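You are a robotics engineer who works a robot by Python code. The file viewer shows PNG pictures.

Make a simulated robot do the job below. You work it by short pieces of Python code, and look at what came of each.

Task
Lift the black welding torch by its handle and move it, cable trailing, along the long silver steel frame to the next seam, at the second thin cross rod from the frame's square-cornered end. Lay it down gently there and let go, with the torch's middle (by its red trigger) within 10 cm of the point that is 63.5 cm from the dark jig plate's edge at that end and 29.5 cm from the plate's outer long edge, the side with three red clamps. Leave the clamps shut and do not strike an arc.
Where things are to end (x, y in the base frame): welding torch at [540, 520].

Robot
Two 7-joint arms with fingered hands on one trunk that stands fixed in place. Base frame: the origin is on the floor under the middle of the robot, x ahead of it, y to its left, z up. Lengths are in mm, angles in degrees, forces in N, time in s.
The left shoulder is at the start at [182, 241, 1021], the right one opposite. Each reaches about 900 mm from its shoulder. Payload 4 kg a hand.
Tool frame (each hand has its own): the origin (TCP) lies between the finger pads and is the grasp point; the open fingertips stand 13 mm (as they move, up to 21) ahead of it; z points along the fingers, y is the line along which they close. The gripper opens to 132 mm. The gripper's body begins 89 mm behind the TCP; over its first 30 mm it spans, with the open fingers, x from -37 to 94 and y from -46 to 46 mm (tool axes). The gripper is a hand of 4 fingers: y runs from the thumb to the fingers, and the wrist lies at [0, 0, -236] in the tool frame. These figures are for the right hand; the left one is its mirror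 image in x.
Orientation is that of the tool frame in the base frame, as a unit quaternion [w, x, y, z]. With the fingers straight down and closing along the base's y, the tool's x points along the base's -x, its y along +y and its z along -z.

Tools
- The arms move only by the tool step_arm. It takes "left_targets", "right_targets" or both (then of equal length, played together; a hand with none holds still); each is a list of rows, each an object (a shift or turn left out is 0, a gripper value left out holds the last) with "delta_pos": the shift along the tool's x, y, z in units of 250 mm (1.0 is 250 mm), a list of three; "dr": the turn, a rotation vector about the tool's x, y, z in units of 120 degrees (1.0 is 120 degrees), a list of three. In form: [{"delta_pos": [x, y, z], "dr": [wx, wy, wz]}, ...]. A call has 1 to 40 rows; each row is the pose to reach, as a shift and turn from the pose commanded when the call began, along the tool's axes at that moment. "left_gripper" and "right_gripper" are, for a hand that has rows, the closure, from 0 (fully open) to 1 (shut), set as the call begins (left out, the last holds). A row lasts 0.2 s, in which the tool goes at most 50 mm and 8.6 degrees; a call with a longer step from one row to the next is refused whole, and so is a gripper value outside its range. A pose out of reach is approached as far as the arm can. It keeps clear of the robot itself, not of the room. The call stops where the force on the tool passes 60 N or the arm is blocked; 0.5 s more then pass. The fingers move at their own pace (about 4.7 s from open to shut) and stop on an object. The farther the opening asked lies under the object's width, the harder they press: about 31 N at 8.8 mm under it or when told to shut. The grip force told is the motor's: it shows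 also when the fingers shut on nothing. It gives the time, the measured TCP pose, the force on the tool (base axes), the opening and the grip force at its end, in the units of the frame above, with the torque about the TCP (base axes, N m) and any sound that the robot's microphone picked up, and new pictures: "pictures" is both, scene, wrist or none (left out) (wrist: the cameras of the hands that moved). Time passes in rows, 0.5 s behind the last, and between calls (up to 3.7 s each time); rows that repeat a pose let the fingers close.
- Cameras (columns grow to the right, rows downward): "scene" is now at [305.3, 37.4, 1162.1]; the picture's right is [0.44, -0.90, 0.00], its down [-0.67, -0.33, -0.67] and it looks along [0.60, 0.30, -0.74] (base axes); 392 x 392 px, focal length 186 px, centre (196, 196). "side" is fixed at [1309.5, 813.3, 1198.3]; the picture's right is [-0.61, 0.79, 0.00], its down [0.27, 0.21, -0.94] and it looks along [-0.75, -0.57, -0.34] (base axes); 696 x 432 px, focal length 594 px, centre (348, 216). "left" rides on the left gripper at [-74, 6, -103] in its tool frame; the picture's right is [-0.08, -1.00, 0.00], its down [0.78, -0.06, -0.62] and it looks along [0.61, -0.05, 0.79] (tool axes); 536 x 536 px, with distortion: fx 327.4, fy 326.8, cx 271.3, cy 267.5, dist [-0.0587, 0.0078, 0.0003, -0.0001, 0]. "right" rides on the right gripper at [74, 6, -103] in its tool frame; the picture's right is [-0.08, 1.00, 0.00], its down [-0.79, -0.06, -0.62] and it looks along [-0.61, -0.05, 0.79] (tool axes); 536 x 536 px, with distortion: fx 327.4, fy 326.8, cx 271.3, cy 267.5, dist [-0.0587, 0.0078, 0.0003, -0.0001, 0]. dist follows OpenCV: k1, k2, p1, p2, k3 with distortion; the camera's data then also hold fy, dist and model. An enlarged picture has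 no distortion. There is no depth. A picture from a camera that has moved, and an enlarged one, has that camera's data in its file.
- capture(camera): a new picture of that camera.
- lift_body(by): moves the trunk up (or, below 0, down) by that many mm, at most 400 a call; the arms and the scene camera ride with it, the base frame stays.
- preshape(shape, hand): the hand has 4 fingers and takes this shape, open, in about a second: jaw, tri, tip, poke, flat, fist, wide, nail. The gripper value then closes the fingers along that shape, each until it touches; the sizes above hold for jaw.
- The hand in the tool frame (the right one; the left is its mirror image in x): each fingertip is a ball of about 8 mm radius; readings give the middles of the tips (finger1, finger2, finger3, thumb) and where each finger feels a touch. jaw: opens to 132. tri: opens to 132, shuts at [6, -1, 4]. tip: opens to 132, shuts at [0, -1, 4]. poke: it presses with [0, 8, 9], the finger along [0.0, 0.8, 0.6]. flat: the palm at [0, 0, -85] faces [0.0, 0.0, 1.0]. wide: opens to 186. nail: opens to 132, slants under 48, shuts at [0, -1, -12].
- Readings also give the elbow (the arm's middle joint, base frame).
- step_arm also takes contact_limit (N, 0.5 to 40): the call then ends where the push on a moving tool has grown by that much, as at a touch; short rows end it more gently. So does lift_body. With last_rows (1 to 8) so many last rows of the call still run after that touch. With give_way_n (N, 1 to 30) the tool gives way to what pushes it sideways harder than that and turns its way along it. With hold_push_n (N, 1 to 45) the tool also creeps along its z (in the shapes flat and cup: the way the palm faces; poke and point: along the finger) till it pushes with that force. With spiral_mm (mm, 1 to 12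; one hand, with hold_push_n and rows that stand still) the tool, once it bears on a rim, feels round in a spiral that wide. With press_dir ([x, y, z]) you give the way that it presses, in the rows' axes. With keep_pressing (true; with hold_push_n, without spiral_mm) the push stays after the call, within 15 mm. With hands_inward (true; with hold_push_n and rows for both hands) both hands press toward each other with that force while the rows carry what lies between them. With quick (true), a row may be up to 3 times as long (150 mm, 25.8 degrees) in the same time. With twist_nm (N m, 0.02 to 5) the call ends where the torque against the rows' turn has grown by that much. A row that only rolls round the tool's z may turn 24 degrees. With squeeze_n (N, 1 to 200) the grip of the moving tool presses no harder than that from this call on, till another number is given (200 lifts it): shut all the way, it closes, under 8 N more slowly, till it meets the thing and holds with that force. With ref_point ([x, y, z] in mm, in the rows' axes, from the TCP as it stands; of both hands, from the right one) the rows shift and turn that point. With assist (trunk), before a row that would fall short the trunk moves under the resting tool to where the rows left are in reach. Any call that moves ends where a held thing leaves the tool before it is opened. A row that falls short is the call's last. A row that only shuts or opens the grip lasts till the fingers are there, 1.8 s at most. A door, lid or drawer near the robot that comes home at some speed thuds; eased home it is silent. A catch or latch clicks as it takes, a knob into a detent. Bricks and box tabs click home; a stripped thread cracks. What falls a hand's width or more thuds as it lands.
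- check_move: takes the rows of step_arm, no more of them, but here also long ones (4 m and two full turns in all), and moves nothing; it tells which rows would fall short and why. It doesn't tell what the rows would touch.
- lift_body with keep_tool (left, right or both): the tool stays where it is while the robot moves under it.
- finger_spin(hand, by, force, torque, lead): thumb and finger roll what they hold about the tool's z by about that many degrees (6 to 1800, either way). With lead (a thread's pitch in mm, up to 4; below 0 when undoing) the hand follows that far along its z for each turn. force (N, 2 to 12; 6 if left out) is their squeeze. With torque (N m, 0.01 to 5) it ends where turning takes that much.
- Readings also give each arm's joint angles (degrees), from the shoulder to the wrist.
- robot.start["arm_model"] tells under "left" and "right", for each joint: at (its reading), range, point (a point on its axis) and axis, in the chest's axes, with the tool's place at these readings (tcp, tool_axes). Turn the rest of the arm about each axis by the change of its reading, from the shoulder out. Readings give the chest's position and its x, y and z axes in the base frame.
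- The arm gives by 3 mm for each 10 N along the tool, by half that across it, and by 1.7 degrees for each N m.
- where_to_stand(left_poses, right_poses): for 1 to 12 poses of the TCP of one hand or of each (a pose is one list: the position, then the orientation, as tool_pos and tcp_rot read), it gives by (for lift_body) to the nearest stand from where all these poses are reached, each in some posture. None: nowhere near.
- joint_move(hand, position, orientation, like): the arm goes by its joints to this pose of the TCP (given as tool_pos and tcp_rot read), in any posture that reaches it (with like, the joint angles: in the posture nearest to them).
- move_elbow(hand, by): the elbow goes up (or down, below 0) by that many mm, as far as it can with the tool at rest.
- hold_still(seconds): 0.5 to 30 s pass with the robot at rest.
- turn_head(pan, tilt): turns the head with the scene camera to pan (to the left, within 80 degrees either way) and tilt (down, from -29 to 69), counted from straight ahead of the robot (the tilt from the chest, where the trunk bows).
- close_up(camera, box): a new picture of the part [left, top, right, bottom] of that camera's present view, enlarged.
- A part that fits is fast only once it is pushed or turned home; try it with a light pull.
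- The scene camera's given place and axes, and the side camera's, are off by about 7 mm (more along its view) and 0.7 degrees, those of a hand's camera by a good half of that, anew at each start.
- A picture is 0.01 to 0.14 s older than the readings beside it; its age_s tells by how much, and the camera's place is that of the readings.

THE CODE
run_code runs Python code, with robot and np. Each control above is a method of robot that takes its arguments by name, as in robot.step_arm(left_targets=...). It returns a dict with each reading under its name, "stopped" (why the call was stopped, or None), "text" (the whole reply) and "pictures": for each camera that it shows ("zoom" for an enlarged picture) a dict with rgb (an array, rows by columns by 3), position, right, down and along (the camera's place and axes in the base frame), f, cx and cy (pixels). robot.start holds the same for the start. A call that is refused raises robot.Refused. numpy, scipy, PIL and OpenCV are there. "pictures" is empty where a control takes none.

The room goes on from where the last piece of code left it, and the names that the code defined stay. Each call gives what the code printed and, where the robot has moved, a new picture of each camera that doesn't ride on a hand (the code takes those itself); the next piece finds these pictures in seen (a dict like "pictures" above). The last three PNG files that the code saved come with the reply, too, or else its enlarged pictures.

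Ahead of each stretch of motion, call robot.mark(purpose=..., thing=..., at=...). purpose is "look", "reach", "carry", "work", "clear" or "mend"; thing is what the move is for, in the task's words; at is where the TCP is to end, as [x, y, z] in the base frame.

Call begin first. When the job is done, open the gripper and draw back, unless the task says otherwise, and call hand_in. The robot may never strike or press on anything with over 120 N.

Request:
begin()

```text
The code runs in /workdir/runs/start0.
time: 0.0
left_tool_pos: [417.6, 508.3, 1005.3]
left_tcp_rot: [0.0, 0.0, 1.0, 0.0]
left_wrist_force: [-0.3, -0.1, -0.4]
left_torque: [-0.01, 0.0, -0.03]
left_finger_gap: 132.0
left_gripper_force: 0.1
left_shape: jaw
left_fingertips: [[-22.9, 74.1, 5.2], [0.0, 73.1, 4.8], [23.0, 73.5, 4.1], [0.0, -76.3, 4.3]]
left_joint angles: [169.6, -13.3, -85.0, 112.2, 43.4, -80.2, -2.5]
left_elbow: [411.5, 190.1, 1272.4]
right_tool_pos: [527.0, 60.6, 972.8]
right_tcp_rot: [0.001, 0.0, 1.0, -0.001]
right_wrist_force: [0.5, 0.3, 0.7]
right_torque: [0.02, 0.02, 0.01]
right_finger_gap: 132.0
right_gripper_force: 0.0
right_shape: jaw
right_fingertips: [[22.8, 74.5, 4.5], [0.7, 74.7, 4.4], [-23.2, 74.0, 5.1], [0.1, -75.8, 3.9]]
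right_joint angles: [169.6, 3.2, 67.6, 93.8, -40.9, -74.7, -16.5]
right_elbow: [417.2, -233.9, 1273.1]
trunk travel left (down, up): [-43.0, 308.0]
chest position: [164.5, 0.2, 1031.2]
chest axes: [[0.8545, 0.0, -0.5194], [0.0, 1.0, 0.0], [0.5194, 0.0, 0.8545]]
head pan, tilt: [26.4, 48.1]
at 0 s; pictures: scene, side
```

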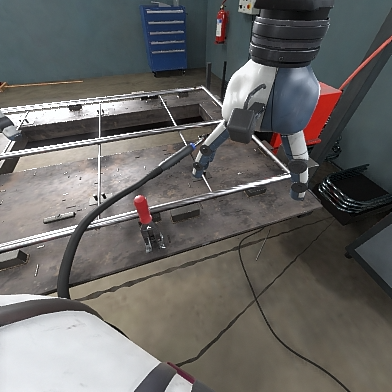

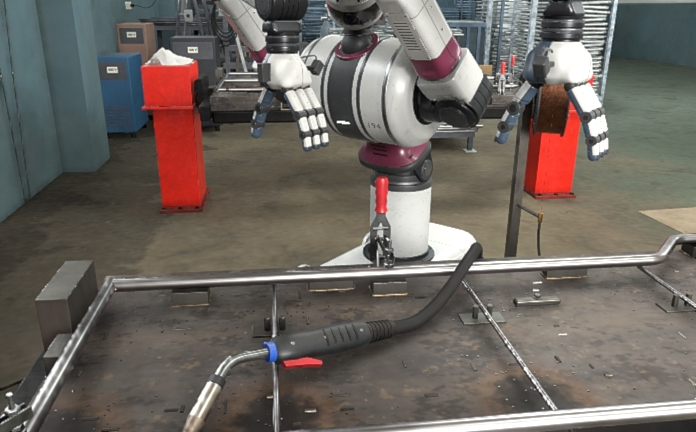

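```python
from PIL import Image
import json
print({k:(v if k not in('pictures','text') else '') for k,v in robot.start.items()})
def save(p,name,sc=1):
    im=Image.fromarray(np.asarray(p['rgb']).astype(np.uint8))
    if sc!=1: im=im.resize((int(im.width*sc),int(im.height*sc)),Image.LANCZOS)
    im.save(name)
P={}
for c in ['scene','side','left','right']:
    r=robot.capture(camera=c); P[c]=r['pictures'][c]
    print(c,{k:v for k,v in P[c].items() if k!='rgb'})
save(P['scene'],'scene.png',2.5);save(P['left'],'left.png',1.5);save(P['right'],'right.png',1.5)
```

```text
{'stopped': None, 'text': '', 'time': 0.0, 'left_tool_pos': [417.6, 508.3, 1005.3], 'left_tcp_rot': [0.0, 0.0, 1.0, 0.0], 'left_wrist_force': [-0.3, -0.1, -0.4], 'left_torque': [-0.01, 0.0, -0.03], 'left_finger_gap': 132.0, 'left_gripper_force': 0.1, 'left_shape': 'jaw', 'left_fingertips': [[-22.9, 74.1, 5.2], [0.0, 73.1, 4.8], [23.0, 73.5, 4.1], [0.0, -76.3, 4.3]], 'left_joint angles': [169.6, -13.3, -85.0, 112.2, 43.4, -80.2, -2.5], 'left_elbow': [411.5, 190.1, 1272.4], 'right_tool_pos': [527.0, 60.6, 972.8], 'right_tcp_rot': [0.001, 0.0, 1.0, -0.001], 'right_wrist_force': [0.5, 0.3, 0.7], 'right_torque': [0.02, 0.02, 0.01], 'right_finger_gap': 132.0, 'right_gripper_force': 0.0, 'right_shape': 'jaw', 'right_fingertips': [[22.8, 74.5, 4.5], [0.7, 74.7, 4.4], [-23.2, 74.0, 5.1], [0.1, -75.8, 3.9]], 'right_joint angles': [169.6, 3.2, 67.6, 93.8, -40.9, -74.7, -16.5], 'right_elbow': [417.2, -233.9, 1273.1], 'trunk travel left (down, up)': [-43.0, 308.0], 'chest position': [164.5, 0.2, 1031.2], 'chest axes': [[0.8545, 0.0, -0.5194], [0.0, 1.0, 0.0], [0.5194, 0.0, 0.8545]], 'head pan, tilt': [26.4, 48.1], 'pictures': '', 'arm_model': {'left': {'at': [169.6, -13.28, -84.99, 112.2, 43.44, -80.2, -2.52], 'range':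 [[-66.0, 170.0], [-23.0, 147.0], [-147.0, 147.0], [2.0, 144.0], [-164.0, 164.0], [-115.0, 115.0], [-172.0, 172.0]], 'point': [[20.0, 170.2, 0.0], [20.0, 241.2, 0.0], [38.1, 217.5, 98.6], [84.2, 191.9, 334.9], [95.8, 296.3, 347.3], [106.9, 508.4, 311.1], [135.5, 508.4, 264.1]], 'axis': [[0.0, -1.0, 0.0], [-0.9836, 0.0, 0.1806], [-0.1757, 0.2297, -0.9573], [-0.9762, 0.085, 0.1996], [-0.0514, -0.9845, 0.1679], [0.8537, 0.0439, 0.5189], [-0.5194, -0.0001, 0.8545]], 'slides': [False, False, False, False, False, False, False], 'tcp': [229.7, 508.4, 109.1], 'tool_axes': [[-0.8545, 0.0001, -0.5194], [0.0, 1.0, 0.0001], [0.5194, 0.0001, -0.8545]]}, 'right': {'at': [169.6, 3.22, 67.59, 93.77, -40.9, -74.69, -16.52], 'range': [[-66.0, 170.0], [-23.0, 147.0], [-147.0, 147.0], [2.0, 144.0], [-164.0, 164.0], [-115.0, 115.0], [-172.0, 172.0]], 'point': [[20.0, -170.2, 0.0], [20.0, -241.2, 0.0], [38.6, -247.0, 101.1], [93.6, -232.4, 336.5], [137.5, -138.5, 357.9], [217.5, 60.7, 340.2], [246.2, 60.8, 293.2]], 'axis': [[0.0, -1.0, 0.0], [0.9836, 0.0, -0.1806], [0.1803, -0.0561, 0.982], [-0.9054, 0.3806, 0.188], [0.3716, 0.9247, -0.0824], [0.8187, -0.2846, 0.4987], [0.5203, 0.0004, -0.854]], 'slides': [False, False, False, False, False, False, False], 'tcp': [340.5, 60.8, 138.3], 'tool_axes': [[-0.854, 0.0003, -0.5203], [0.0001, 1.0, 0.0005], [0.5203, 0.0004, -0.854]]}}}
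scene {'position': array([ 305.3,   37.4, 1162.1]), 'right': array([ 0.4444, -0.8958,  0.    ]), 'down': array([-0.6667, -0.3308, -0.6679]), 'along': array([ 0.5983,  0.2968, -0.7443]), 'f': 185.8, 'cx': 196.0, 'cy': 196.0, 'age_s': 0.035}
side {'position': array([1309.5,  813.3, 1198.3]), 'right': array([-0.6099,  0.7925,  0.    ]), 'down': array([ 0.2686,  0.2067, -0.9408]), 'along': array([-0.7456, -0.5738, -0.3389]), 'f': 593.5, 'cx': 348.0, 'cy': 216.0, 'age_s': 0.054}
left {'position': array([ 490.9,  515.9, 1108.4]), 'right': array([ 7.74e-02, -9.97e-01, -8.00e-04]), 'down': array([-0.784 , -0.0614,  0.6178]), 'along': array([-0.616 , -0.0472, -0.7863]), 'f': 327.4, 'cx': 271.3, 'cy': 267.5, 'fy': 326.8, 'dist': array([-0.0587,  0.0078,  0.0003, -0.0001,  0.    ]), 'model': 'radial', 'age_s': 0.034}
right {'position': array([ 452.8,   66.1, 1077. ]), 'right': array([7.850e-02, 9.969e-01, 4.000e-04]), 'down': array([ 0.7843, -0.062 ,  0.6173]), 'along': array([ 0.6154, -0.0481, -0.7867]), 'f': 327.4, 'cx': 271.3, 'cy': 267.5, 'fy': 326.8, 'dist': array([-0.0587,  0.0078,  0.0003, -0.0001,  0.    ]), 'model': 'radial', 'age_s': 0.033}
at 0 s; pictures: scene.png, left.png, right.png
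```

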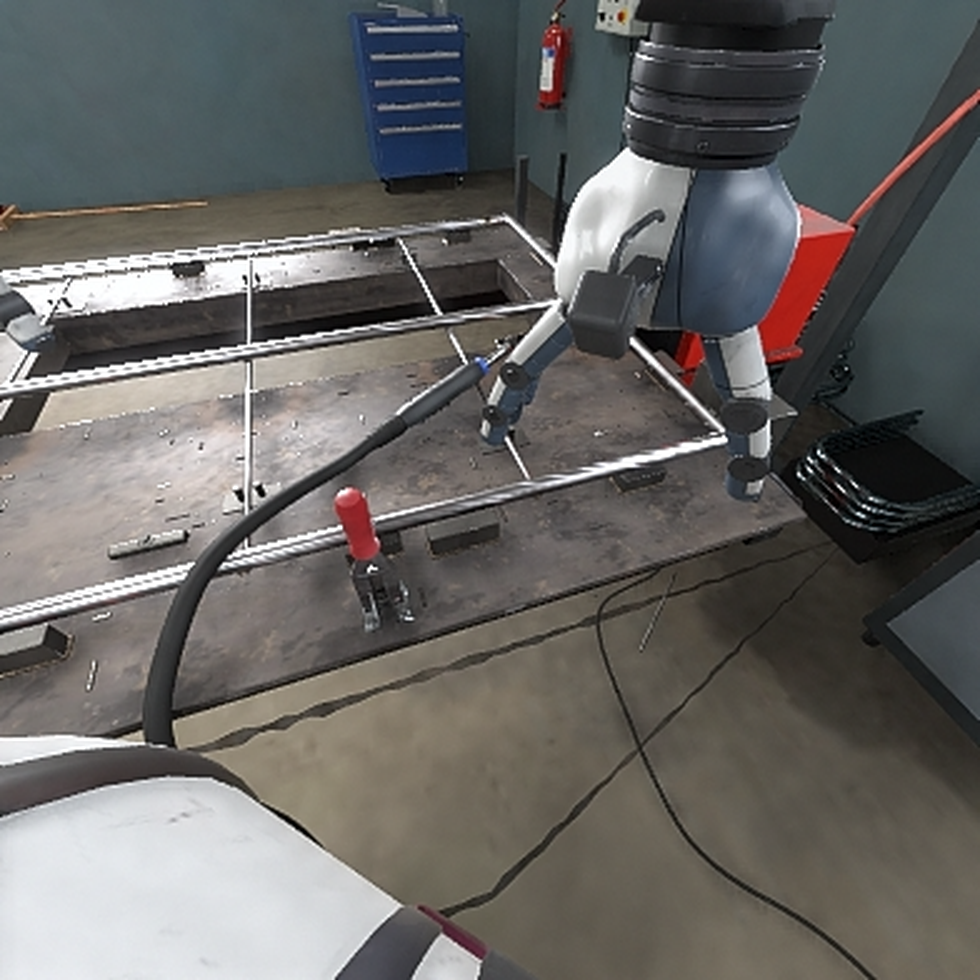

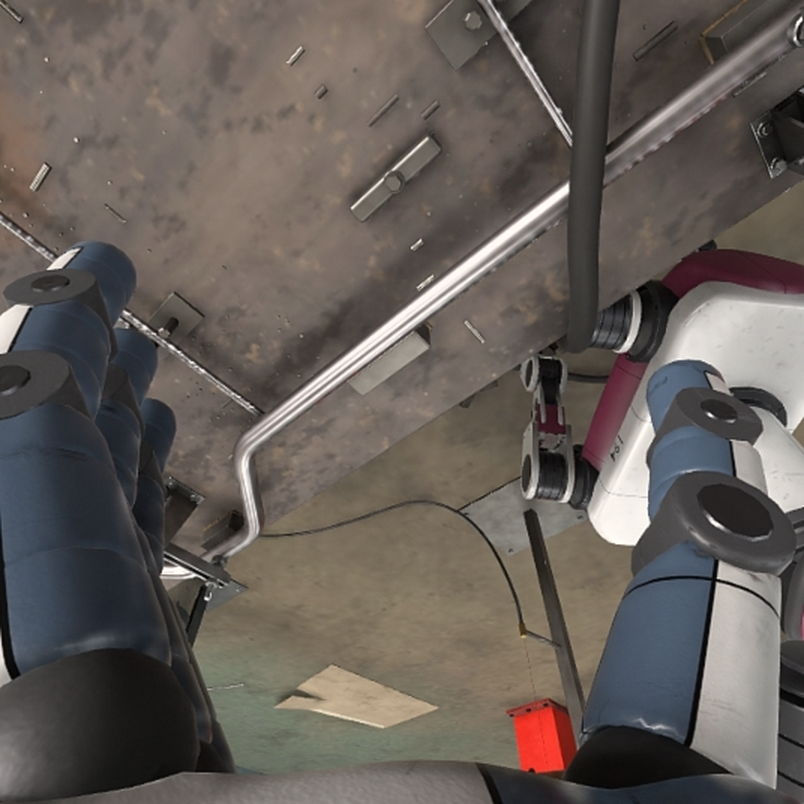

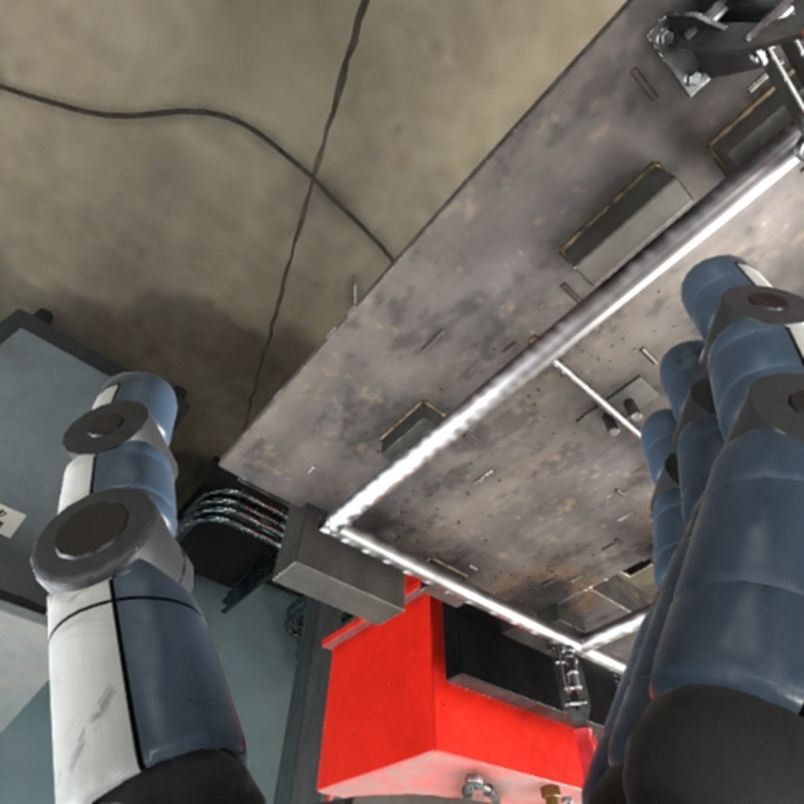

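```python
Z={}
def zoom(cam,box,name):
    r=robot.close_up(camera=cam,box=box); p=r['pictures']['zoom']; Z[name]=p
    print(name,p['rgb'].shape,{k:v for k,v in p.items() if k!='rgb'})
    save(p,name+'.png'); return p
zoom('side',[170,272,430,432],'s1')
zoom('scene',[140,120,230,210],'c1')
zoom('side',[340,160,696,432],'s2')
```

```text
s1 (432, 696, 3) {'position': array([1309.5,  813.3, 1198.3]), 'right': array([-0.6099,  0.7925,  0.    ]), 'down': array([ 0.2686,  0.2067, -0.9408]), 'along': array([-0.7456, -0.5738, -0.3389]), 'f': 1588.6, 'cx': 476.5, 'cy': -146.2, 'age_s': 0.054}
c1 (392, 392, 3) {'position': array([ 305.3,   37.4, 1162.1]), 'right': array([ 0.4444, -0.8958,  0.    ]), 'down': array([-0.6667, -0.3308, -0.6679]), 'along': array([ 0.5983,  0.2968, -0.7443]), 'f': 809.1, 'cx': 243.9, 'cy': 331.0, 'age_s': 0.035}
s2 (432, 696, 3) {'position': array([1309.5,  813.3, 1198.3]), 'right': array([-0.6099,  0.7925,  0.    ]), 'down': array([ 0.2686,  0.2067, -0.9408]), 'along': array([-0.7456, -0.5738, -0.3389]), 'f': 942.5, 'cx': 143.3, 'cy': 88.9, 'age_s': 0.054}
at 0 s; pictures: s1.png, c1.png, s2.png
```

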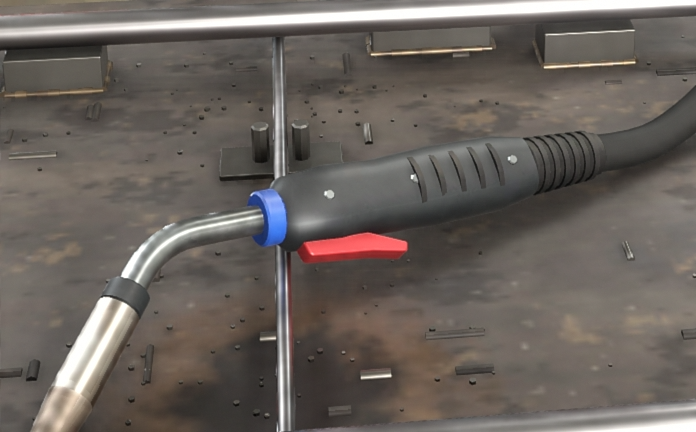

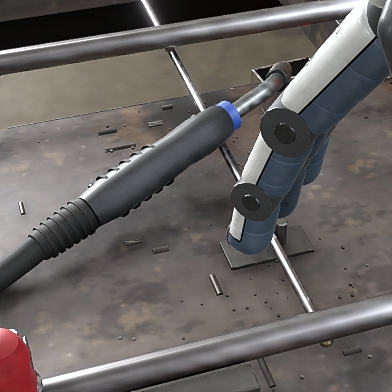

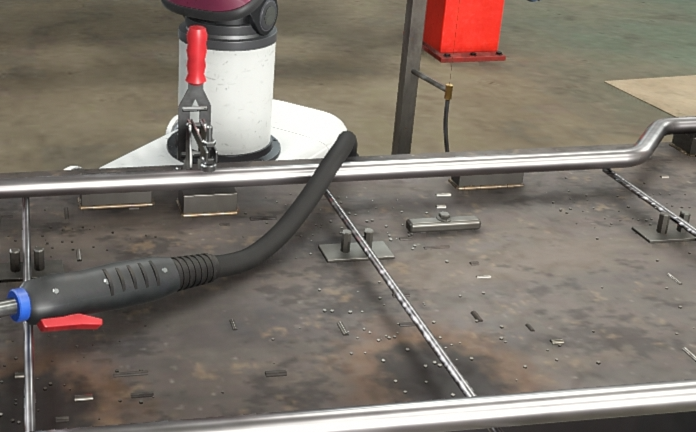

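```python
import cv2
def ray(p,u,v):
    if 'dist' in p:
        K=np.array([[p['f'],0,p['cx']],[0,p['fy'],p['cy']],[0,0,1]])
        x,y=cv2.undistortPoints(np.array([[[u,v]]],float),K,np.array(p['dist']))[0,0]
    else:
        x,y=(u-p['cx'])/p['f'],(v-p['cy'])/p['f']
    d=np.array(p['along'])+x*np.array(p['right'])+y*np.array(p['down'])
    return np.array(p['position'],float),d/np.linalg.norm(d)
def tri(*obs):
    A=np.zeros((3,3));b=np.zeros(3);R=[ray(*o) for o in obs]
    for o,d in R:
        M=np.eye(3)-np.outer(d,d);A+=M;b+=M@o
    X=np.linalg.solve(A,b)
    return X.round(1),[round(float(np.linalg.norm(np.cross(X-o,d))),1) for o,d in R]
def onz(p,u,v,z):
    o,d=ray(p,u,v);return (o+d*(z-o[2])/d[2]).round(1)
def proj(p,X):
    d=np.array(X,float)-p['position'];x,y,z=d@p['right'],d@p['down'],d@p['along']
    if 'dist' in p:
        K=np.array([[p['f'],0,p['cx']],[0,p['fy'],p['cy']],[0,0,1]])
        return cv2.projectPoints(np.array([[x,y,z]]),np.zeros(3),np.zeros(3),K,np.array(p['dist']))[0][0,0]
    return np.array([p['cx']+p['f']*x/z,p['cy']+p['f']*y/z])
s1,c1,s2=Z['s1'],Z['c1'],Z['s2']
print('blue',tri((s1,268,218),(c1,229,116)))
print('handle rear',tri((s1,532,166),(c1,90,213)))
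print('relief end',tri((s1,598,153),(c1,40,246)))
print('neck ring',tri((s1,126,293),(c1,281,71)))
S=P['scene'];D=P['side'];L=P['left'];Rr=P['right']
print('corner tube',tri((D,110,283),(Rr,330/1.5,527/1.5)))
print('rod1/tube',tri((s1,279,38),(Rr,556/1.5,362/1.5),(c1,310,313)))
print('clamp top',tri((s2,197,28),(S,349/2.5,495/2.5)))
print('bolt on bar',tri((s2,444,214),(S,148/2.5,540/2.5),(L,394/1.5,182/1.5)))
print('rod2/tube',tri((s2,328,191),(S,247/2.5,548/2.5),(L,572/1.5,145/1.5)))
print('plate corner',tri((S,806/2.5,516/2.5),(Rr,220/1.5,463/1.5)))
print('pin1a',tri((s1,260,127),(Rr,614/1.5,430/1.5)))
print('pin1b',tri((s1,301,126),(Rr,636/1.5,415/1.5)))
zoom('scene',[40,160,180,300],'c2')
zoom('side',[0,220,340,432],'s3')
zoom('side',[250,305,410,385],'s4')
```

```text
blue (array([839.4, 319.3, 765.9]), [2.4, 2.4])
handle rear (array([695.9, 373.1, 745.8]), [4.8, 4.8])
relief end (array([652.6, 389.6, 739.4]), [3.1, 3.1])
neck ring (array([923.3, 309.9, 766.3]), [4.0, 4.0])
corner tube (array([849.1, -40.9, 764.2]), [3.8, 3.8])
rod1/tube (array([673.7, 167.5, 751.9]), [0.3, 2.5, 2.4])
clamp top (array([462.2, 235. , 902. ]), [2.2, 2.2])
bolt on bar (array([404.5, 518.7, 736. ]), [1.9, 4.9, 5.4])
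rod2/tube (array([442. , 401.3, 744.5]), [3.6, 5.5, 6.5])
plate corner (array([ 785.8, -147.3,  729.7]), [2.2, 2.2])
pin1a (array([756.2, 230.7, 748.3]), [1.7, 1.7])
pin1b (array([740.5, 247.6, 747.6]), [1.7, 1.7])
c2 (392, 392, 3) {'position': array([ 305.3,   37.4, 1162.1]), 'right': array([ 0.4444, -0.8958,  0.    ]), 'down': array([-0.6667, -0.3308, -0.6679]), 'along': array([ 0.5983,  0.2968, -0.7443]), 'f': 520.1, 'cx': 436.8, 'cy': 100.8, 'age_s': 0.035}
s3 (432, 696, 3) {'position': array([1309.5,  813.3, 1198.3]), 'right': array([-0.6099,  0.7925,  0.    ]), 'down': array([ 0.2686,  0.2067, -0.9408]), 'along': array([-0.7456, -0.5738, -0.3389]), 'f': 1209.3, 'cx': 709.1, 'cy': -8.2, 'age_s': 0.054}
s4 (432, 696, 3) {'position': array([1309.5,  813.3, 1198.3]), 'right': array([-0.6099,  0.7925,  0.    ]), 'down': array([ 0.2686,  0.2067, -0.9408]), 'along': array([-0.7456, -0.5738, -0.3389]), 'f': 2581.5, 'cx': 426.3, 'cy': -345.1, 'age_s': 0.054}
at 0 s; pictures: c2.png, s3.png, s4.png
```

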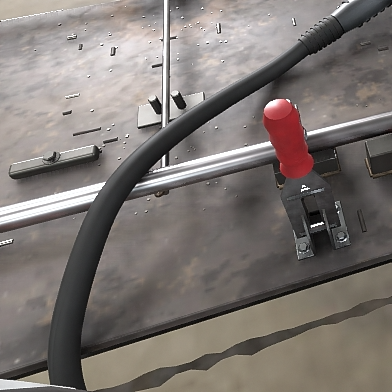

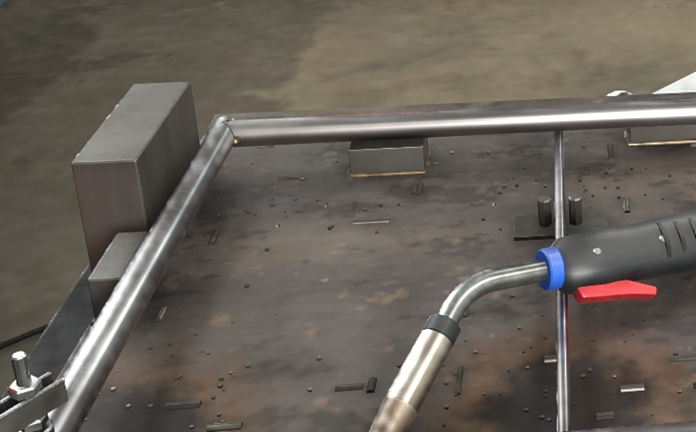

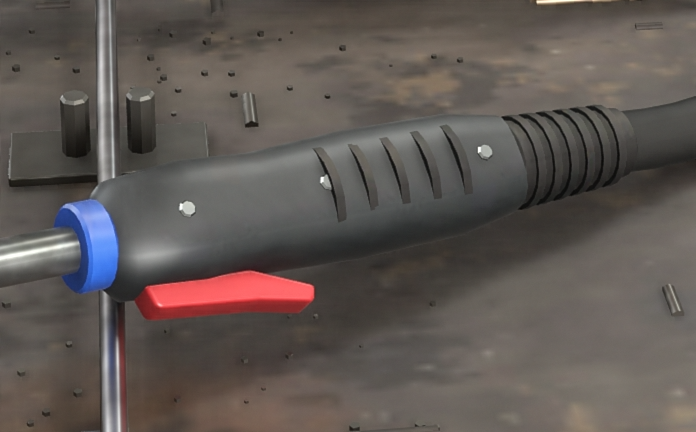

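```python
s3,s4,c2=Z['s3'],Z['s4'],Z['c2']
def ortho(p,z,x0=150,x1=1100,y0=-200,y1=850,s=1.0):
    # picture: up=+x, left=+y
    xs=np.arange(x1,x0,-1/s);ys=np.arange(y1,y0,-1/s)
    X,Y=np.meshgrid(xs,ys,indexing='ij')
    d=np.stack([X,Y,np.full_like(X,z)],-1)-p['position']
    x,y,zz=d@p['right'],d@p['down'],d@p['along']
    x=x/zz;y=y/zz;r2=x*x+y*y
    if 'dist' in p:
        k=p['dist'];f=1+k[0]*r2+k[1]*r2*r2;x=x*f;y=y*f
    u=p['cx']+p['f']*x;v=p['cy']+p.get('fy',p['f'])*y
    u[zz<=0]=-1
    im=cv2.remap(np.ascontiguousarray(p['rgb']).astype(np.uint8),u.astype(np.float32),v.astype(np.float32),cv2.INTER_CUBIC)
    for gx in range(int(np.ceil(x0/100))*100,x1,100):
        r=int((x1-gx)*s);cv2.line(im,(0,r),(im.shape[1],r),(0,255,0),1);cv2.putText(im,f'x{gx}',(2,r-2),0,0.4,(255,255,0))
    for gy in range(int(np.ceil(y0/100))*100,y1,100):
        c=int((y1-gy)*s);cv2.line(im,(c,0),(c,im.shape[0]),(0,255,0),1);cv2.putText(im,f'y{gy}',(c+2,12),0,0.4,(255,255,0))
    cv2.circle(im,(int((y1-520)*s),int((x1-540)*s)),5,(255,0,255),2)
    return im
Image.fromarray(ortho(D,750)).save('o1.png')
Image.fromarray(ortho(S,750)).save('o2.png')
Image.fromarray(np.maximum(ortho(L,750),0)).save('o3.png')
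print('pins2',tri((s2,346,232),(c2,174,94)),tri((s2,369,230),(c2,151,97),(L,473/1.5,20/1.5)))
print('trigger',onz(s4,140,300,760),onz(s4,313,295,754))
for u,v in [(187,208),(325,182),(485,151)]: print('screw',onz(s4,u,v,775),onz(s4,u,v,765))
```

```text
pins2 (array([522.3, 463.7, 745.2]), [0.7, 0.7]) (array([502.8, 478.7, 746.8]), [2.7, 3.9, 4.3])
trigger [843.1 347.5 760. ] [803.  380.5 754. ]
screw [814.9 341.  775. ] [803.2 329.9 765. ]
screw [777.9 364.7 775. ] [765.4 354.1 765. ]
screw [732.9 393.  775. ] [719.3 383.  765. ]
at 0 s; pictures: o1.png, o2.png, o3.png
```

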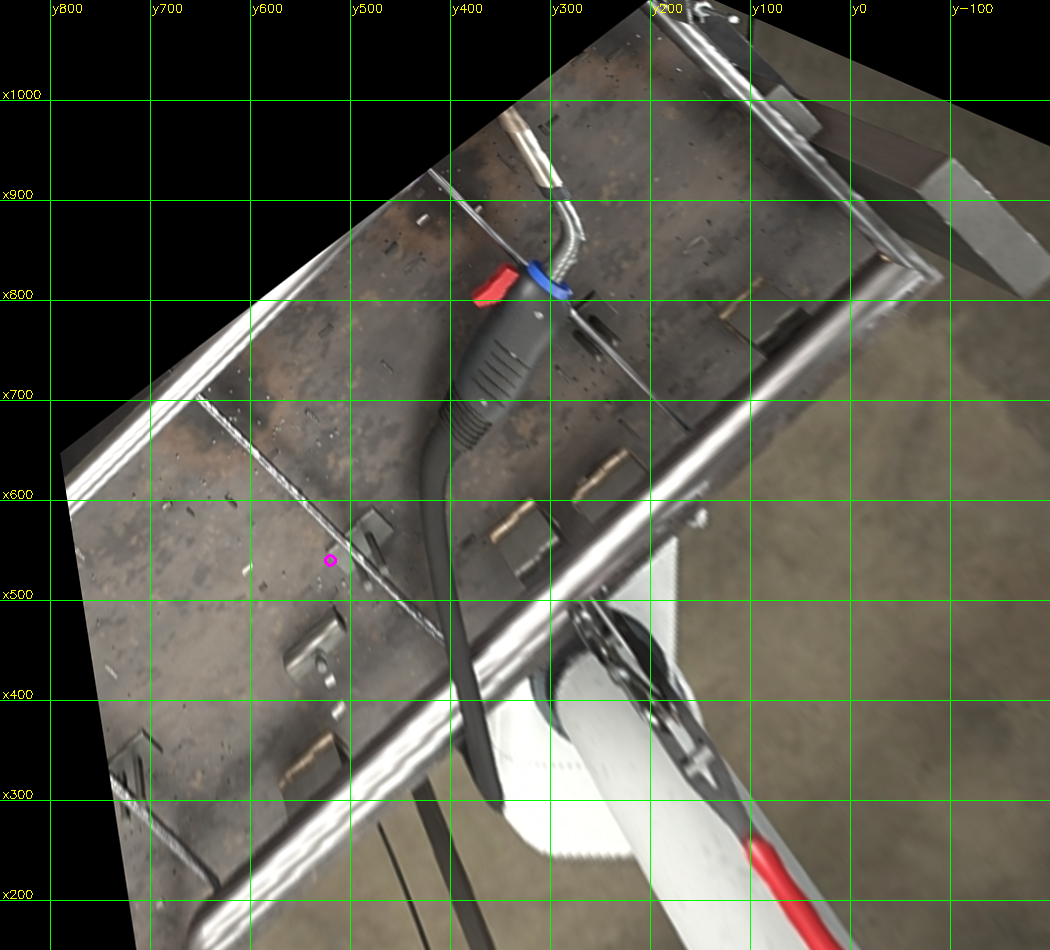

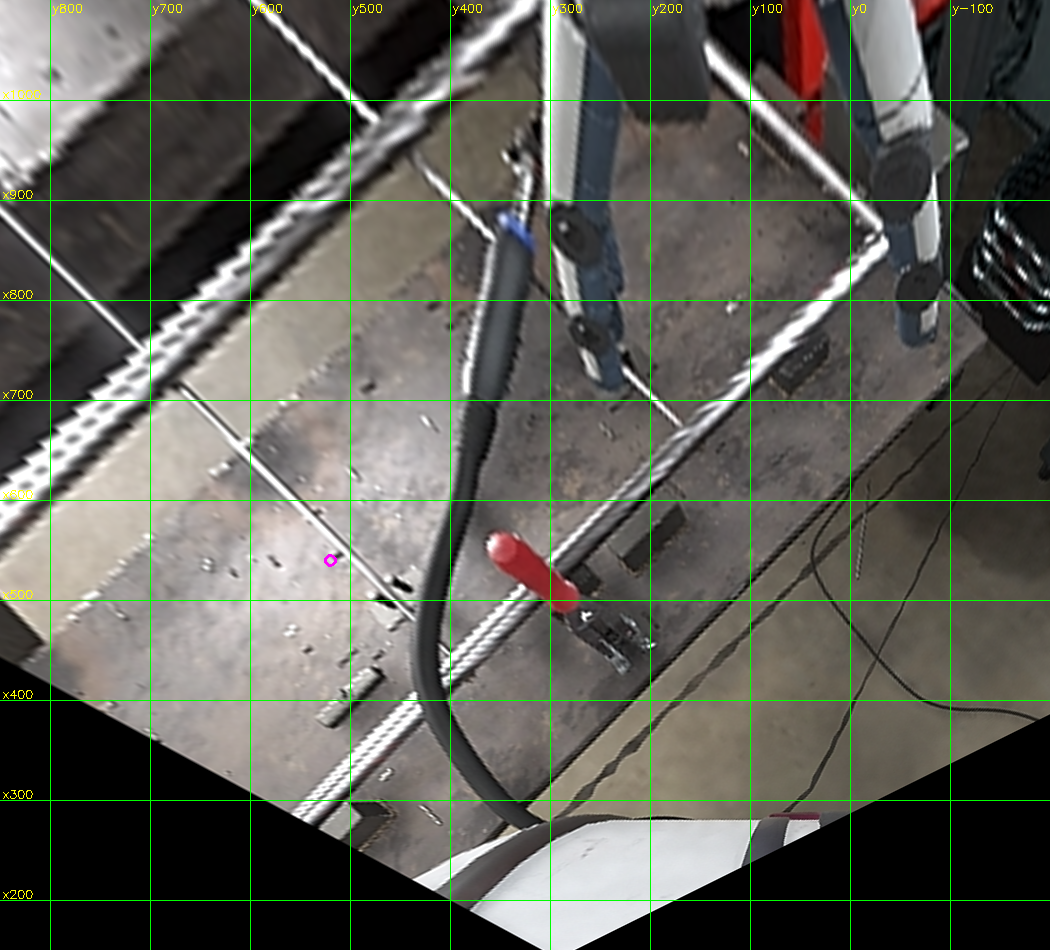

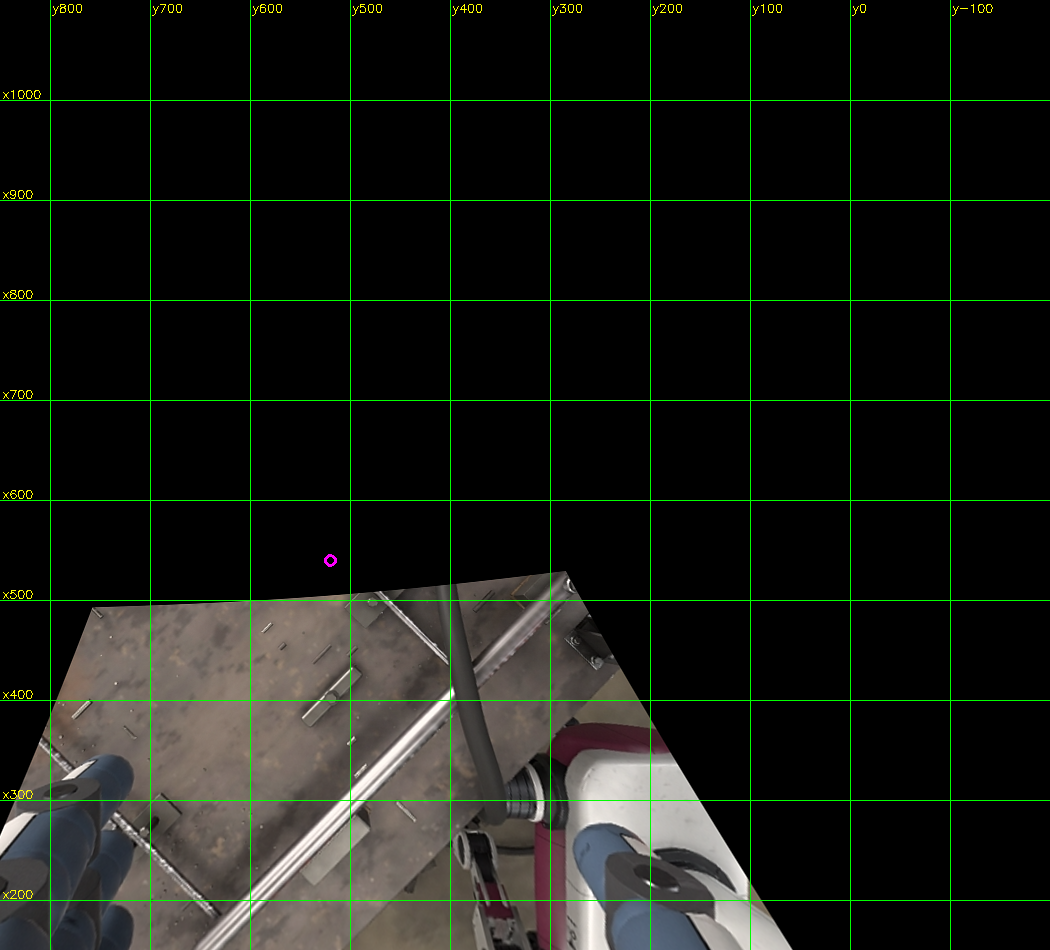

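```python
from scipy.spatial.transform import Rotation as Ro, Slerp
def q2R(q): return Ro.from_quat([q[1],q[2],q[3],q[0]])
def R2q(R): x,y,z,w=R.as_quat(); return [w,x,y,z]
R0=q2R([0,0,1,0])
def ori(yaw,pitch=0): # pitch>0: nozzle end (+x) higher
    return Ro.from_euler('z',yaw,degrees=True)*Ro.from_euler('y',-pitch,degrees=True)*R0
cmd=[np.array(robot.start['left_tool_pos']),q2R(robot.start['left_tcp_rot'])]
def rows(poses,base=None):
    p0,Rb=base or cmd
    return [{'delta_pos':(Rb.inv().apply(np.array(p)-p0)/250).tolist(),'dr':(np.degrees((Rb.inv()*R).as_rotvec())/120).tolist()} for p,R in poses]
def bez(ctrl,Ra,Rb,n,ease=True):
    from math import comb
    ctrl=np.array(ctrl,float);k=len(ctrl)-1
    T=np.linspace(0,1,400);C=sum(comb(k,i)*((1-T)**(k-i)*T**i)[:,None]*ctrl[i] for i in range(k+1))
    s=np.r_[0,np.cumsum(np.linalg.norm(np.diff(C,axis=0),axis=1))];s/=s[-1]
    sl=Slerp([0,1],Ro.concatenate([Ra,Rb]));out=[]
    for i in range(1,n+1):
        t=i/n
        if ease: t=0.25*t+0.75*(3*t*t-2*t**3)
        t=min(t,1)
        out.append((np.array([np.interp(t,s,C[:,j]) for j in range(3)]),sl(t)))
    return out
def show(r):
    for k in r:
        if k.startswith('left') or k in('stopped','time','chest position') or 'sound' in k: print(k,r[k])
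Rg=ori(-20.5,5)
pre=np.array([720,364,850.])
path=bez([cmd[0],[600,420,1000],[712,367,940],pre],cmd[1],Rg,13)
print(robot.check_move(left_targets=rows(path+[([728,361,750],Rg),([728,361,830],Rg),([600,450,840],ori(-15,5)),([490,550,830],ori(-10,5)),([490,550,750],ori(-10,5)),([480,550,900],ori(-10,5))]))['text'])
print([round(float(np.linalg.norm(path[i+1][0]-path[i][0]))) for i in range(len(path)-1)])
```

```text
left hand would fall short: row 5, 6, 7, 8, 9, 10, 11, 12, 13, 14, 15, 16, 17 (row 5: the arm would meet the robot's body; short by 9.0 mm and 0.0 degrees; another posture of the arm reaches the last pose; with assist the robot looks for a place from which the rows are in reach)
left fingertips at the last pose, as now bent (base frame): [[516.0, 619.0, 897.0], [494.0, 623.0, 895.0], [471.0, 627.0, 893.0], [468.0, 475.0, 896.0]]
[22, 29, 35, 39, 41, 42, 41, 39, 35, 29, 22, 13]
at 0 s; pictures: scene, side
```

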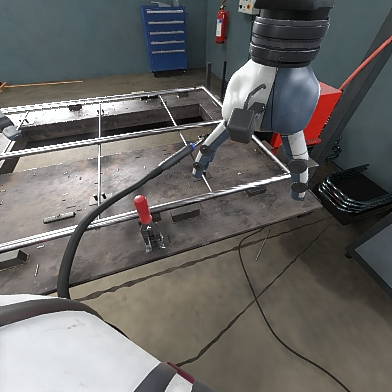

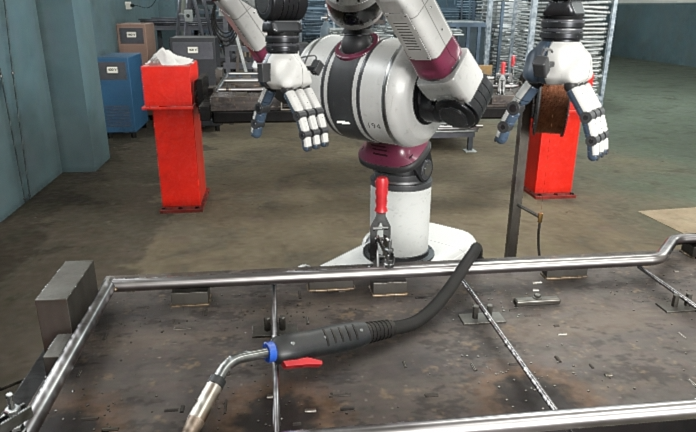

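```python
G=np.array([728,361,750.])
def chk(ps,name=''):
    print(name,robot.check_move(left_targets=rows(ps))['text'].split('\n')[0])
chk([(pre,Rg)],'direct')
chk([(pre,Rg),(G,Rg)],'direct+G')
for c in ([[450,520,880],[700,420,880]],[[600,560,950],[720,400,900]],[[500,480,900],[700,380,880]],[[700,520,1000],[720,400,900]]):
    chk(bez([cmd[0]]+c+[pre],cmd[1],Rg,13)+[(G,Rg)],str(c))
print(robot.where_to_stand(left_poses=[list(pre)+R2q(Rg),list(G)+R2q(Rg),[490,550,750]+R2q(Rg),[490,550,850]+R2q(Rg)])['text'])
```

```text
direct left hand would fall short: row 1 (row 1: the arm would meet the robot's body; short by 252.0 mm and 14.0 degrees; another posture of the arm reaches the last pose; with assist the robot looks for a place from which the rows are in reach)
direct+G left hand would fall short: row 1, 2 (row 1: the arm would meet the robot's body; short by 252.0 mm and 14.0 degrees; another posture of the arm reaches the last pose; with assist the robot looks for a place from which the rows are in reach)
[[450, 520, 880], [700, 420, 880]] every row is in reach
[[600, 560, 950], [720, 400, 900]] left hand would fall short: row 11 (row 11: the arm would meet the robot's body; short by 10.0 mm and 1.0 degrees; another posture of the arm reaches the last pose; with assist the robot looks for a place from which the rows are in reach)
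[[500, 480, 900], [700, 380, 880]] every row is in reach
[[700, 520, 1000], [720, 400, 900]] left hand would fall short: row 12 (row 12: the arm would meet the robot's body; short by 21.0 mm and 1.0 degrees; another posture of the arm reaches the last pose; with assist the robot looks for a place from which the rows are in reach)
by: 0.0
at 0 s; pictures: scene, side
```

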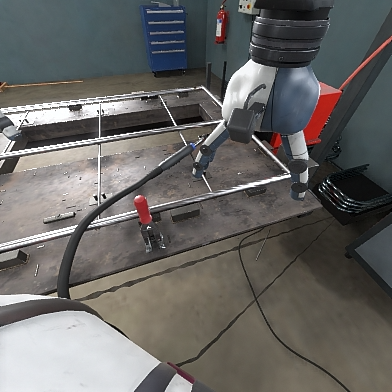

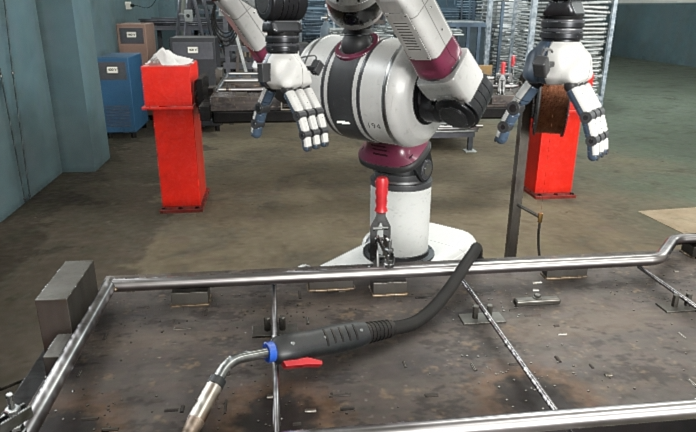

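```python
pre=np.array([722,363,835.])
path=bez([cmd[0],[500,480,900],[700,378,885],pre],cmd[1],Rg,13)
rest=[(G,Rg),([720,365,820],Rg),([600,450,840],ori(-15,5)),([490,550,830],ori(-10,5)),([490,550,750],ori(-10,5)),([480,550,900],ori(-10,5))]
t=robot.check_move(left_targets=rows(path+rest))['text'];print(t)
if 'every row is in reach' in t:
    robot.mark(purpose='reach',thing='welding torch',at=G.tolist())
    r=robot.step_arm(left_targets=rows(path),left_gripper=0.3,pictures='wrist')
    cmd=[path[-1][0],path[-1][1]];show(r)
    W1=r['pictures']['left'];save(W1,'w1.png',2)
```

```text
left hand would fall short: row 5 (row 5: the arm would meet the robot's body; short by 27.0 mm and 1.0 degrees; another posture of the arm reaches the last pose; with assist the robot looks for a place from which the rows are in reach)
left fingertips at the last pose, as now bent (base frame): [[516.0, 619.0, 897.0], [494.0, 623.0, 895.0], [471.0, 627.0, 893.0], [468.0, 475.0, 896.0]]
at 0 s; pictures: scene, side
```

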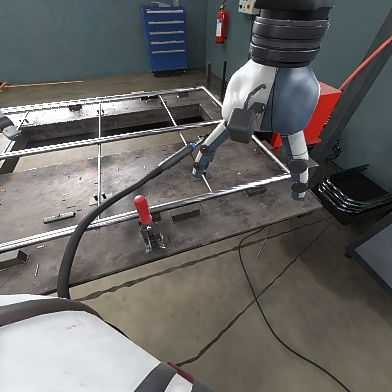

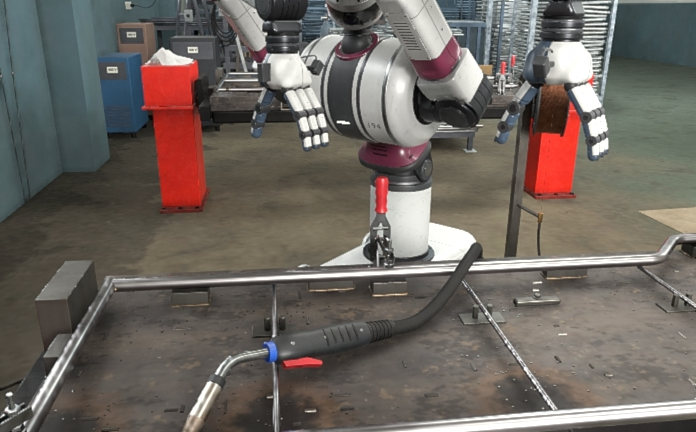

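```python
for c in ([[450,520,880],[700,420,880]],[[470,520,890],[700,400,885]],[[480,510,890],[690,410,885]],[[460,530,890],[690,420,885]],[[480,540,890],[690,420,885]],[[440,520,870],[680,420,880]]):
  for n in (13,15):
    chk(bez([cmd[0]]+c+[pre],cmd[1],Rg,n)+rest,str(c)+str(n))
```

```text
[[450, 520, 880], [700, 420, 880]]13 every row is in reach
[[450, 520, 880], [700, 420, 880]]15 every row is in reach
[[470, 520, 890], [700, 400, 885]]13 every row is in reach
[[470, 520, 890], [700, 400, 885]]15 every row is in reach
[[480, 510, 890], [690, 410, 885]]13 every row is in reach
[[480, 510, 890], [690, 410, 885]]15 every row is in reach
[[460, 530, 890], [690, 420, 885]]13 every row is in reach
[[460, 530, 890], [690, 420, 885]]15 every row is in reach
[[480, 540, 890], [690, 420, 885]]13 every row is in reach
[[480, 540, 890], [690, 420, 885]]15 every row is in reach
[[440, 520, 870], [680, 420, 880]]13 every row is in reach
[[440, 520, 870], [680, 420, 880]]15 every row is in reach
at 0 s; pictures: scene, side
```

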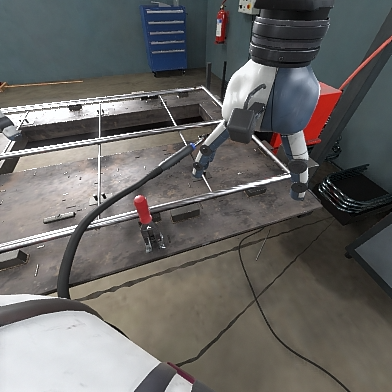

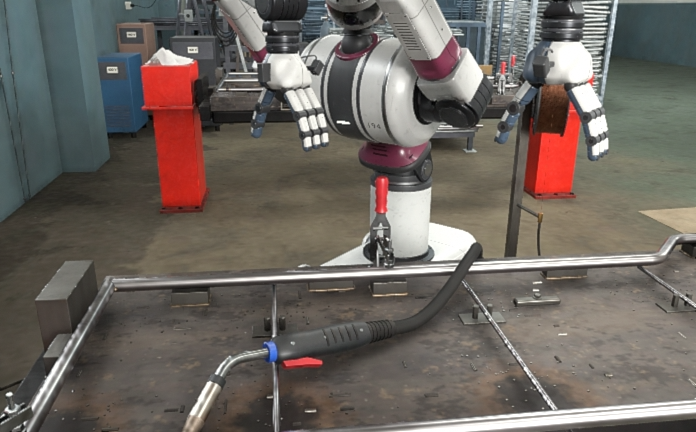

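```python
path=bez([cmd[0],[465,520,888],[695,410,885],pre],cmd[1],Rg,14)
t=robot.check_move(left_targets=rows(path+rest))['text'];print(t)
if 'every row is in reach' in t:
    robot.mark(purpose='reach',thing='welding torch',at=G.tolist())
    r=robot.step_arm(left_targets=rows(path),left_gripper=0.3,pictures='wrist')
    cmd=[path[-1][0],path[-1][1]];show(r)
    W1=r['pictures']['left'];save(W1,'w1.png',2)
```

```text
every row is in reach
left fingertips at the last pose, as now bent (base frame): [[516.0, 619.0, 897.0], [494.0, 623.0, 895.0], [471.0, 627.0, 893.0], [468.0, 475.0, 896.0]]
stopped None
time 3.4
left_tool_pos [721.1, 361.9, 835.3]
left_tcp_rot [0.041, 0.178, 0.983, -0.008]
left_wrist_force [-0.5, 0.3, 0.1]
left_torque [0.0, 0.02, 0.03]
left_finger_gap 90.1
left_gripper_force 0.0
left_shape jaw
left_fingertips [[-22.4, 53.8, 6.3], [-0.2, 54.6, 6.4], [23.1, 53.8, 6.2], [0.1, -55.9, 3.4]]
left_joint angles [152.0, -16.3, -49.0, 81.7, 58.4, -65.9, 20.5]
left_elbow [481.9, 167.8, 1174.5]
left joints allow a turn about the tool's z of [260.0, -10.0]
chest position [164.3, 0.2, 1031.1]
at 3 s; pictures: scene, side, w1.png
```

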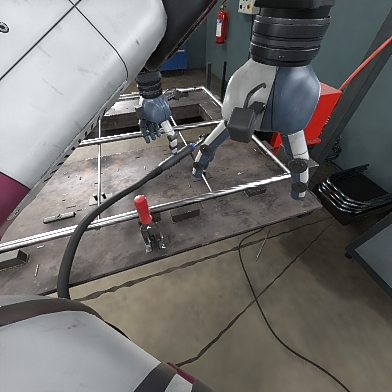

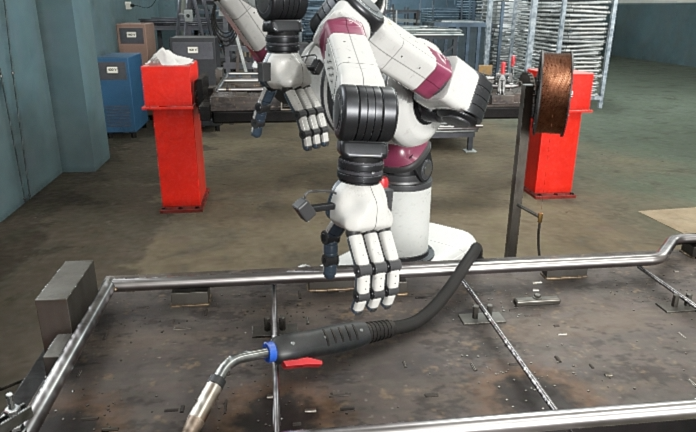

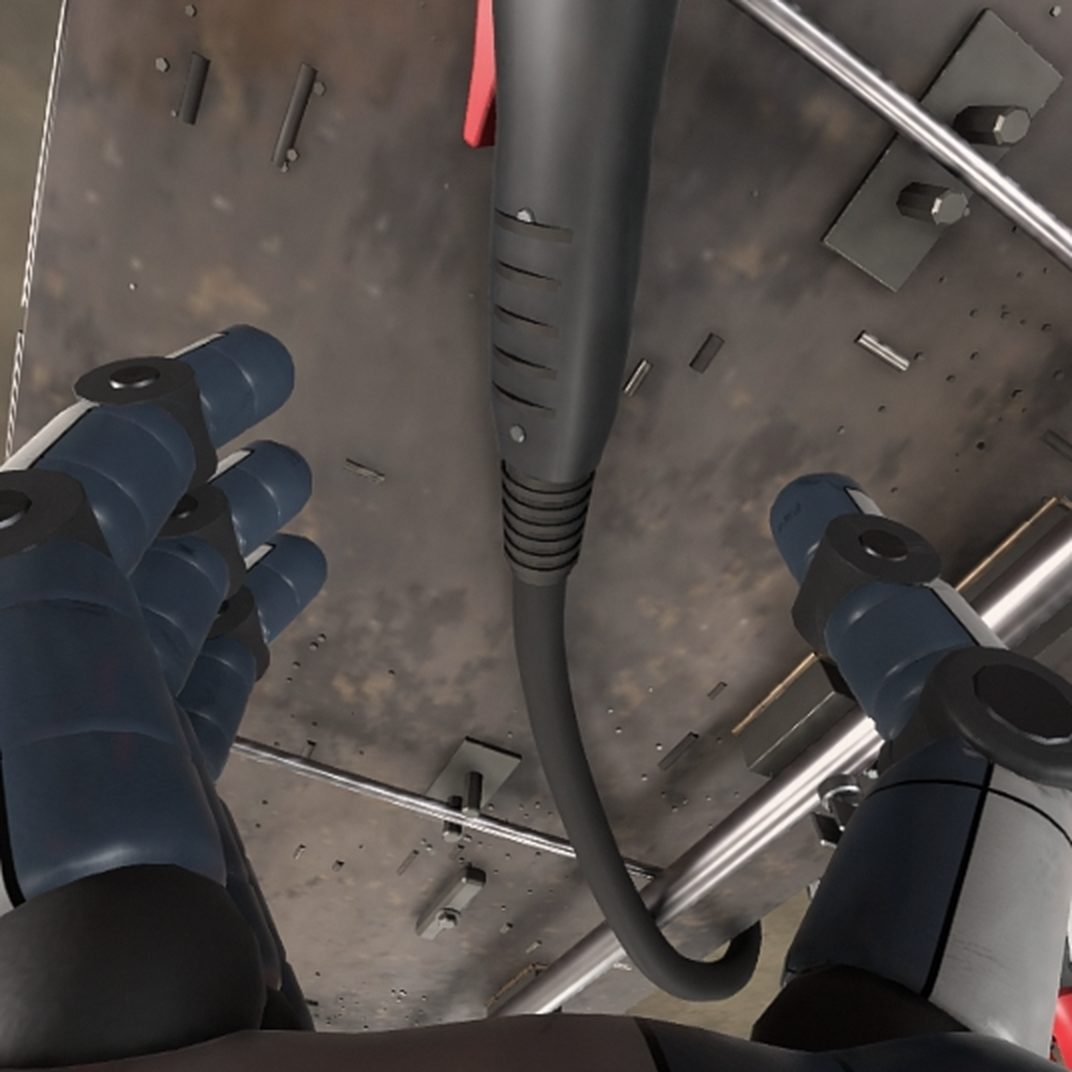

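```python
def w(u,v,p=None): return (p or W1,(u-0.5)/2,(v-0.5)/2)
print({k:v for k,v in W1.items() if k!='rgb'})
print('screw mid',tri(w(526,215),(s4,325,182)))
print('screw rear',tri(w(517,433),(s4,485,151)))
print('trigger end',tri(w(470,145),(s4,313,288)))
print('handle rear',tri(w(549,466),(s4,517,163)),tri(w(549,466),(s4,517,163),(c1,90,213)))
print('relief end',tri(w(540,572),(s4,630,140)),tri(w(540,572),(s4,630,140),(c1,40,246)))
print('pin a',tri(w(1012,124),(s4,73,96)),'pin b',tri(w(950,206),(s4,140,94)))
print('plate corner of pin base',tri(w(822,240),(s4,208,170)),tri(w(895,291),(s4,206,123)),tri(w(988,9),(s4,9,180)),tri(w(1062,76),(s4,12,133)))
print('stub',tri(w(883,350),(s4,250,109)),tri(w(365,470),(s4,672,299)),tri(w(365,470),(c1,22,208)),tri(w(883,350),(c1,215,284)))
print('bolt bar',tri(w(447,918),(L,394/1.5,182/1.5)))
print('pins2',tri(w(473,808),(s2,346,232),(c2,174,94)),tri(w(452,832),(L,473/1.5,20/1.5)))
for v,ul,ur,z in [(5,494,679,760),(145,495,650,756),(260,491,638,753),(380,492,622,750),(466,502,597,747),(570,511,570,742)]:
    a,b=onz(*w(ul,v),z),onz(*w(ur,v),z);print(v,a,b,(a+b)/2,np.linalg.norm(a-b).round(1))
D1=seen['side']
tp=np.array(r['left_tool_pos']);tR=q2R(r['left_tcp_rot'])
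z=zoom('side',[290,250,420,380],'s5')
im=np.array(z['rgb']).astype(np.uint8).copy()
for f in r['left_fingertips']:
    X=tp+tR.apply(f);uv=proj(z,X);cv2.circle(im,tuple(int(k) for k in uv),3,(0,255,0),-1);print(X.round(1),proj(W1,X)*2)
Image.fromarray(im).save('s5.png')
```

```text
{'position': array([785.1, 345.1, 945.4]), 'right': array([-0.2775, -0.9607,  0.0074]), 'down': array([-0.8015,  0.2358,  0.5496]), 'along': array([-0.5297,  0.1466, -0.8354]), 'f': 327.4, 'cx': 271.3, 'cy': 267.5, 'fy': 326.8, 'dist': array([-0.0587,  0.0078,  0.0003, -0.0001,  0.    ]), 'model': 'radial', 'age_s': 0.035}
screw mid (array([765. , 354. , 764.8]), [0.1, 0.1])
screw rear (array([705.7, 374.6, 756.2]), [1.3, 1.3])
trigger end (array([783.8, 364.5, 739.9]), [0.3, 0.3])
handle rear (array([682.7, 370.7, 739.1]), [0.8, 0.8]) (array([691. , 370.6, 747.2]), [4.5, 5.7, 6.3])
relief end (array([636.4, 387.2, 733.4]), [2.0, 2.0]) (array([646.6, 387.2, 742. ]), [5.3, 6.0, 5.8])
pin a (array([749.5, 223.1, 744.2]), [1.8, 1.8]) pin b (array([731.7, 238.2, 742. ]), [1.8, 1.8])
plate corner of pin base (array([726.1, 266. , 718.3]), [0.8, 0.8]) (array([702.6, 243. , 718.3]), [1.4, 1.4]) (array([777. , 217.8, 721.7]), [1.9, 1.9]) (array([755.1, 196.2, 722.7]), [2.1, 2.1])
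stub (array([681.1, 245.8, 715.2]), [1.1, 1.1]) (array([692.7, 441. , 720. ]), [2.0, 2.0]) (array([694.9, 437.9, 728.8]), [0.7, 0.7]) (array([687.5, 251. , 728.3]), [0.4, 0.4])
bolt bar (array([400.3, 517.6, 742.9]), [0.8, 0.8])
pins2 (array([518.6, 460.2, 747.7]), [4.9, 4.9, 2.1]) (array([498.1, 476.7, 749.9]), [1.1, 1.1])
5 [809.2 348.3 760. ] [797.8 307.9 760. ] [803.5 328.1 760. ] 42.0
145 [782.  357.2 756. ] [771.2 319.5 756. ] [776.6  338.35 756.  ] 39.2
260 [755.3 367.3 753. ] [744. 328. 753.] [749.65 347.65 753.  ] 40.9
380 [721.2 378.5 750. ] [709.9 339.8 750. ] [715.55 359.15 750.  ] 40.3
466 [690.4 385.4 747. ] [681.3 354.5 747. ] [685.85 369.95 747.  ] 32.2
570 [644.3 397.1 742. ] [637.9 375.3 742. ] [641.1 386.2 742. ] 22.7
s5 (432, 696, 3) {'position': array([1309.5,  813.3, 1198.3]), 'right': array([-0.6099,  0.7925,  0.    ]), 'down': array([ 0.2686,  0.2067, -0.9408]), 'along': array([-0.7456, -0.5738, -0.3389]), 'f': 1972.1, 'cx': 324.7, 'cy': -113.0, 'age_s': 0.056}
[761.4 404.3 830.8] [260.67239721 369.90420966]
[740.9 412.8 828.9] [276.62851338 472.2262825 ]
[718.9 420.2 827.1] [297.74925458 560.83029524]
[701.7 309.5 832. ] [816.50397932 516.31859275]
at 3 s; pictures: s5.png
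```

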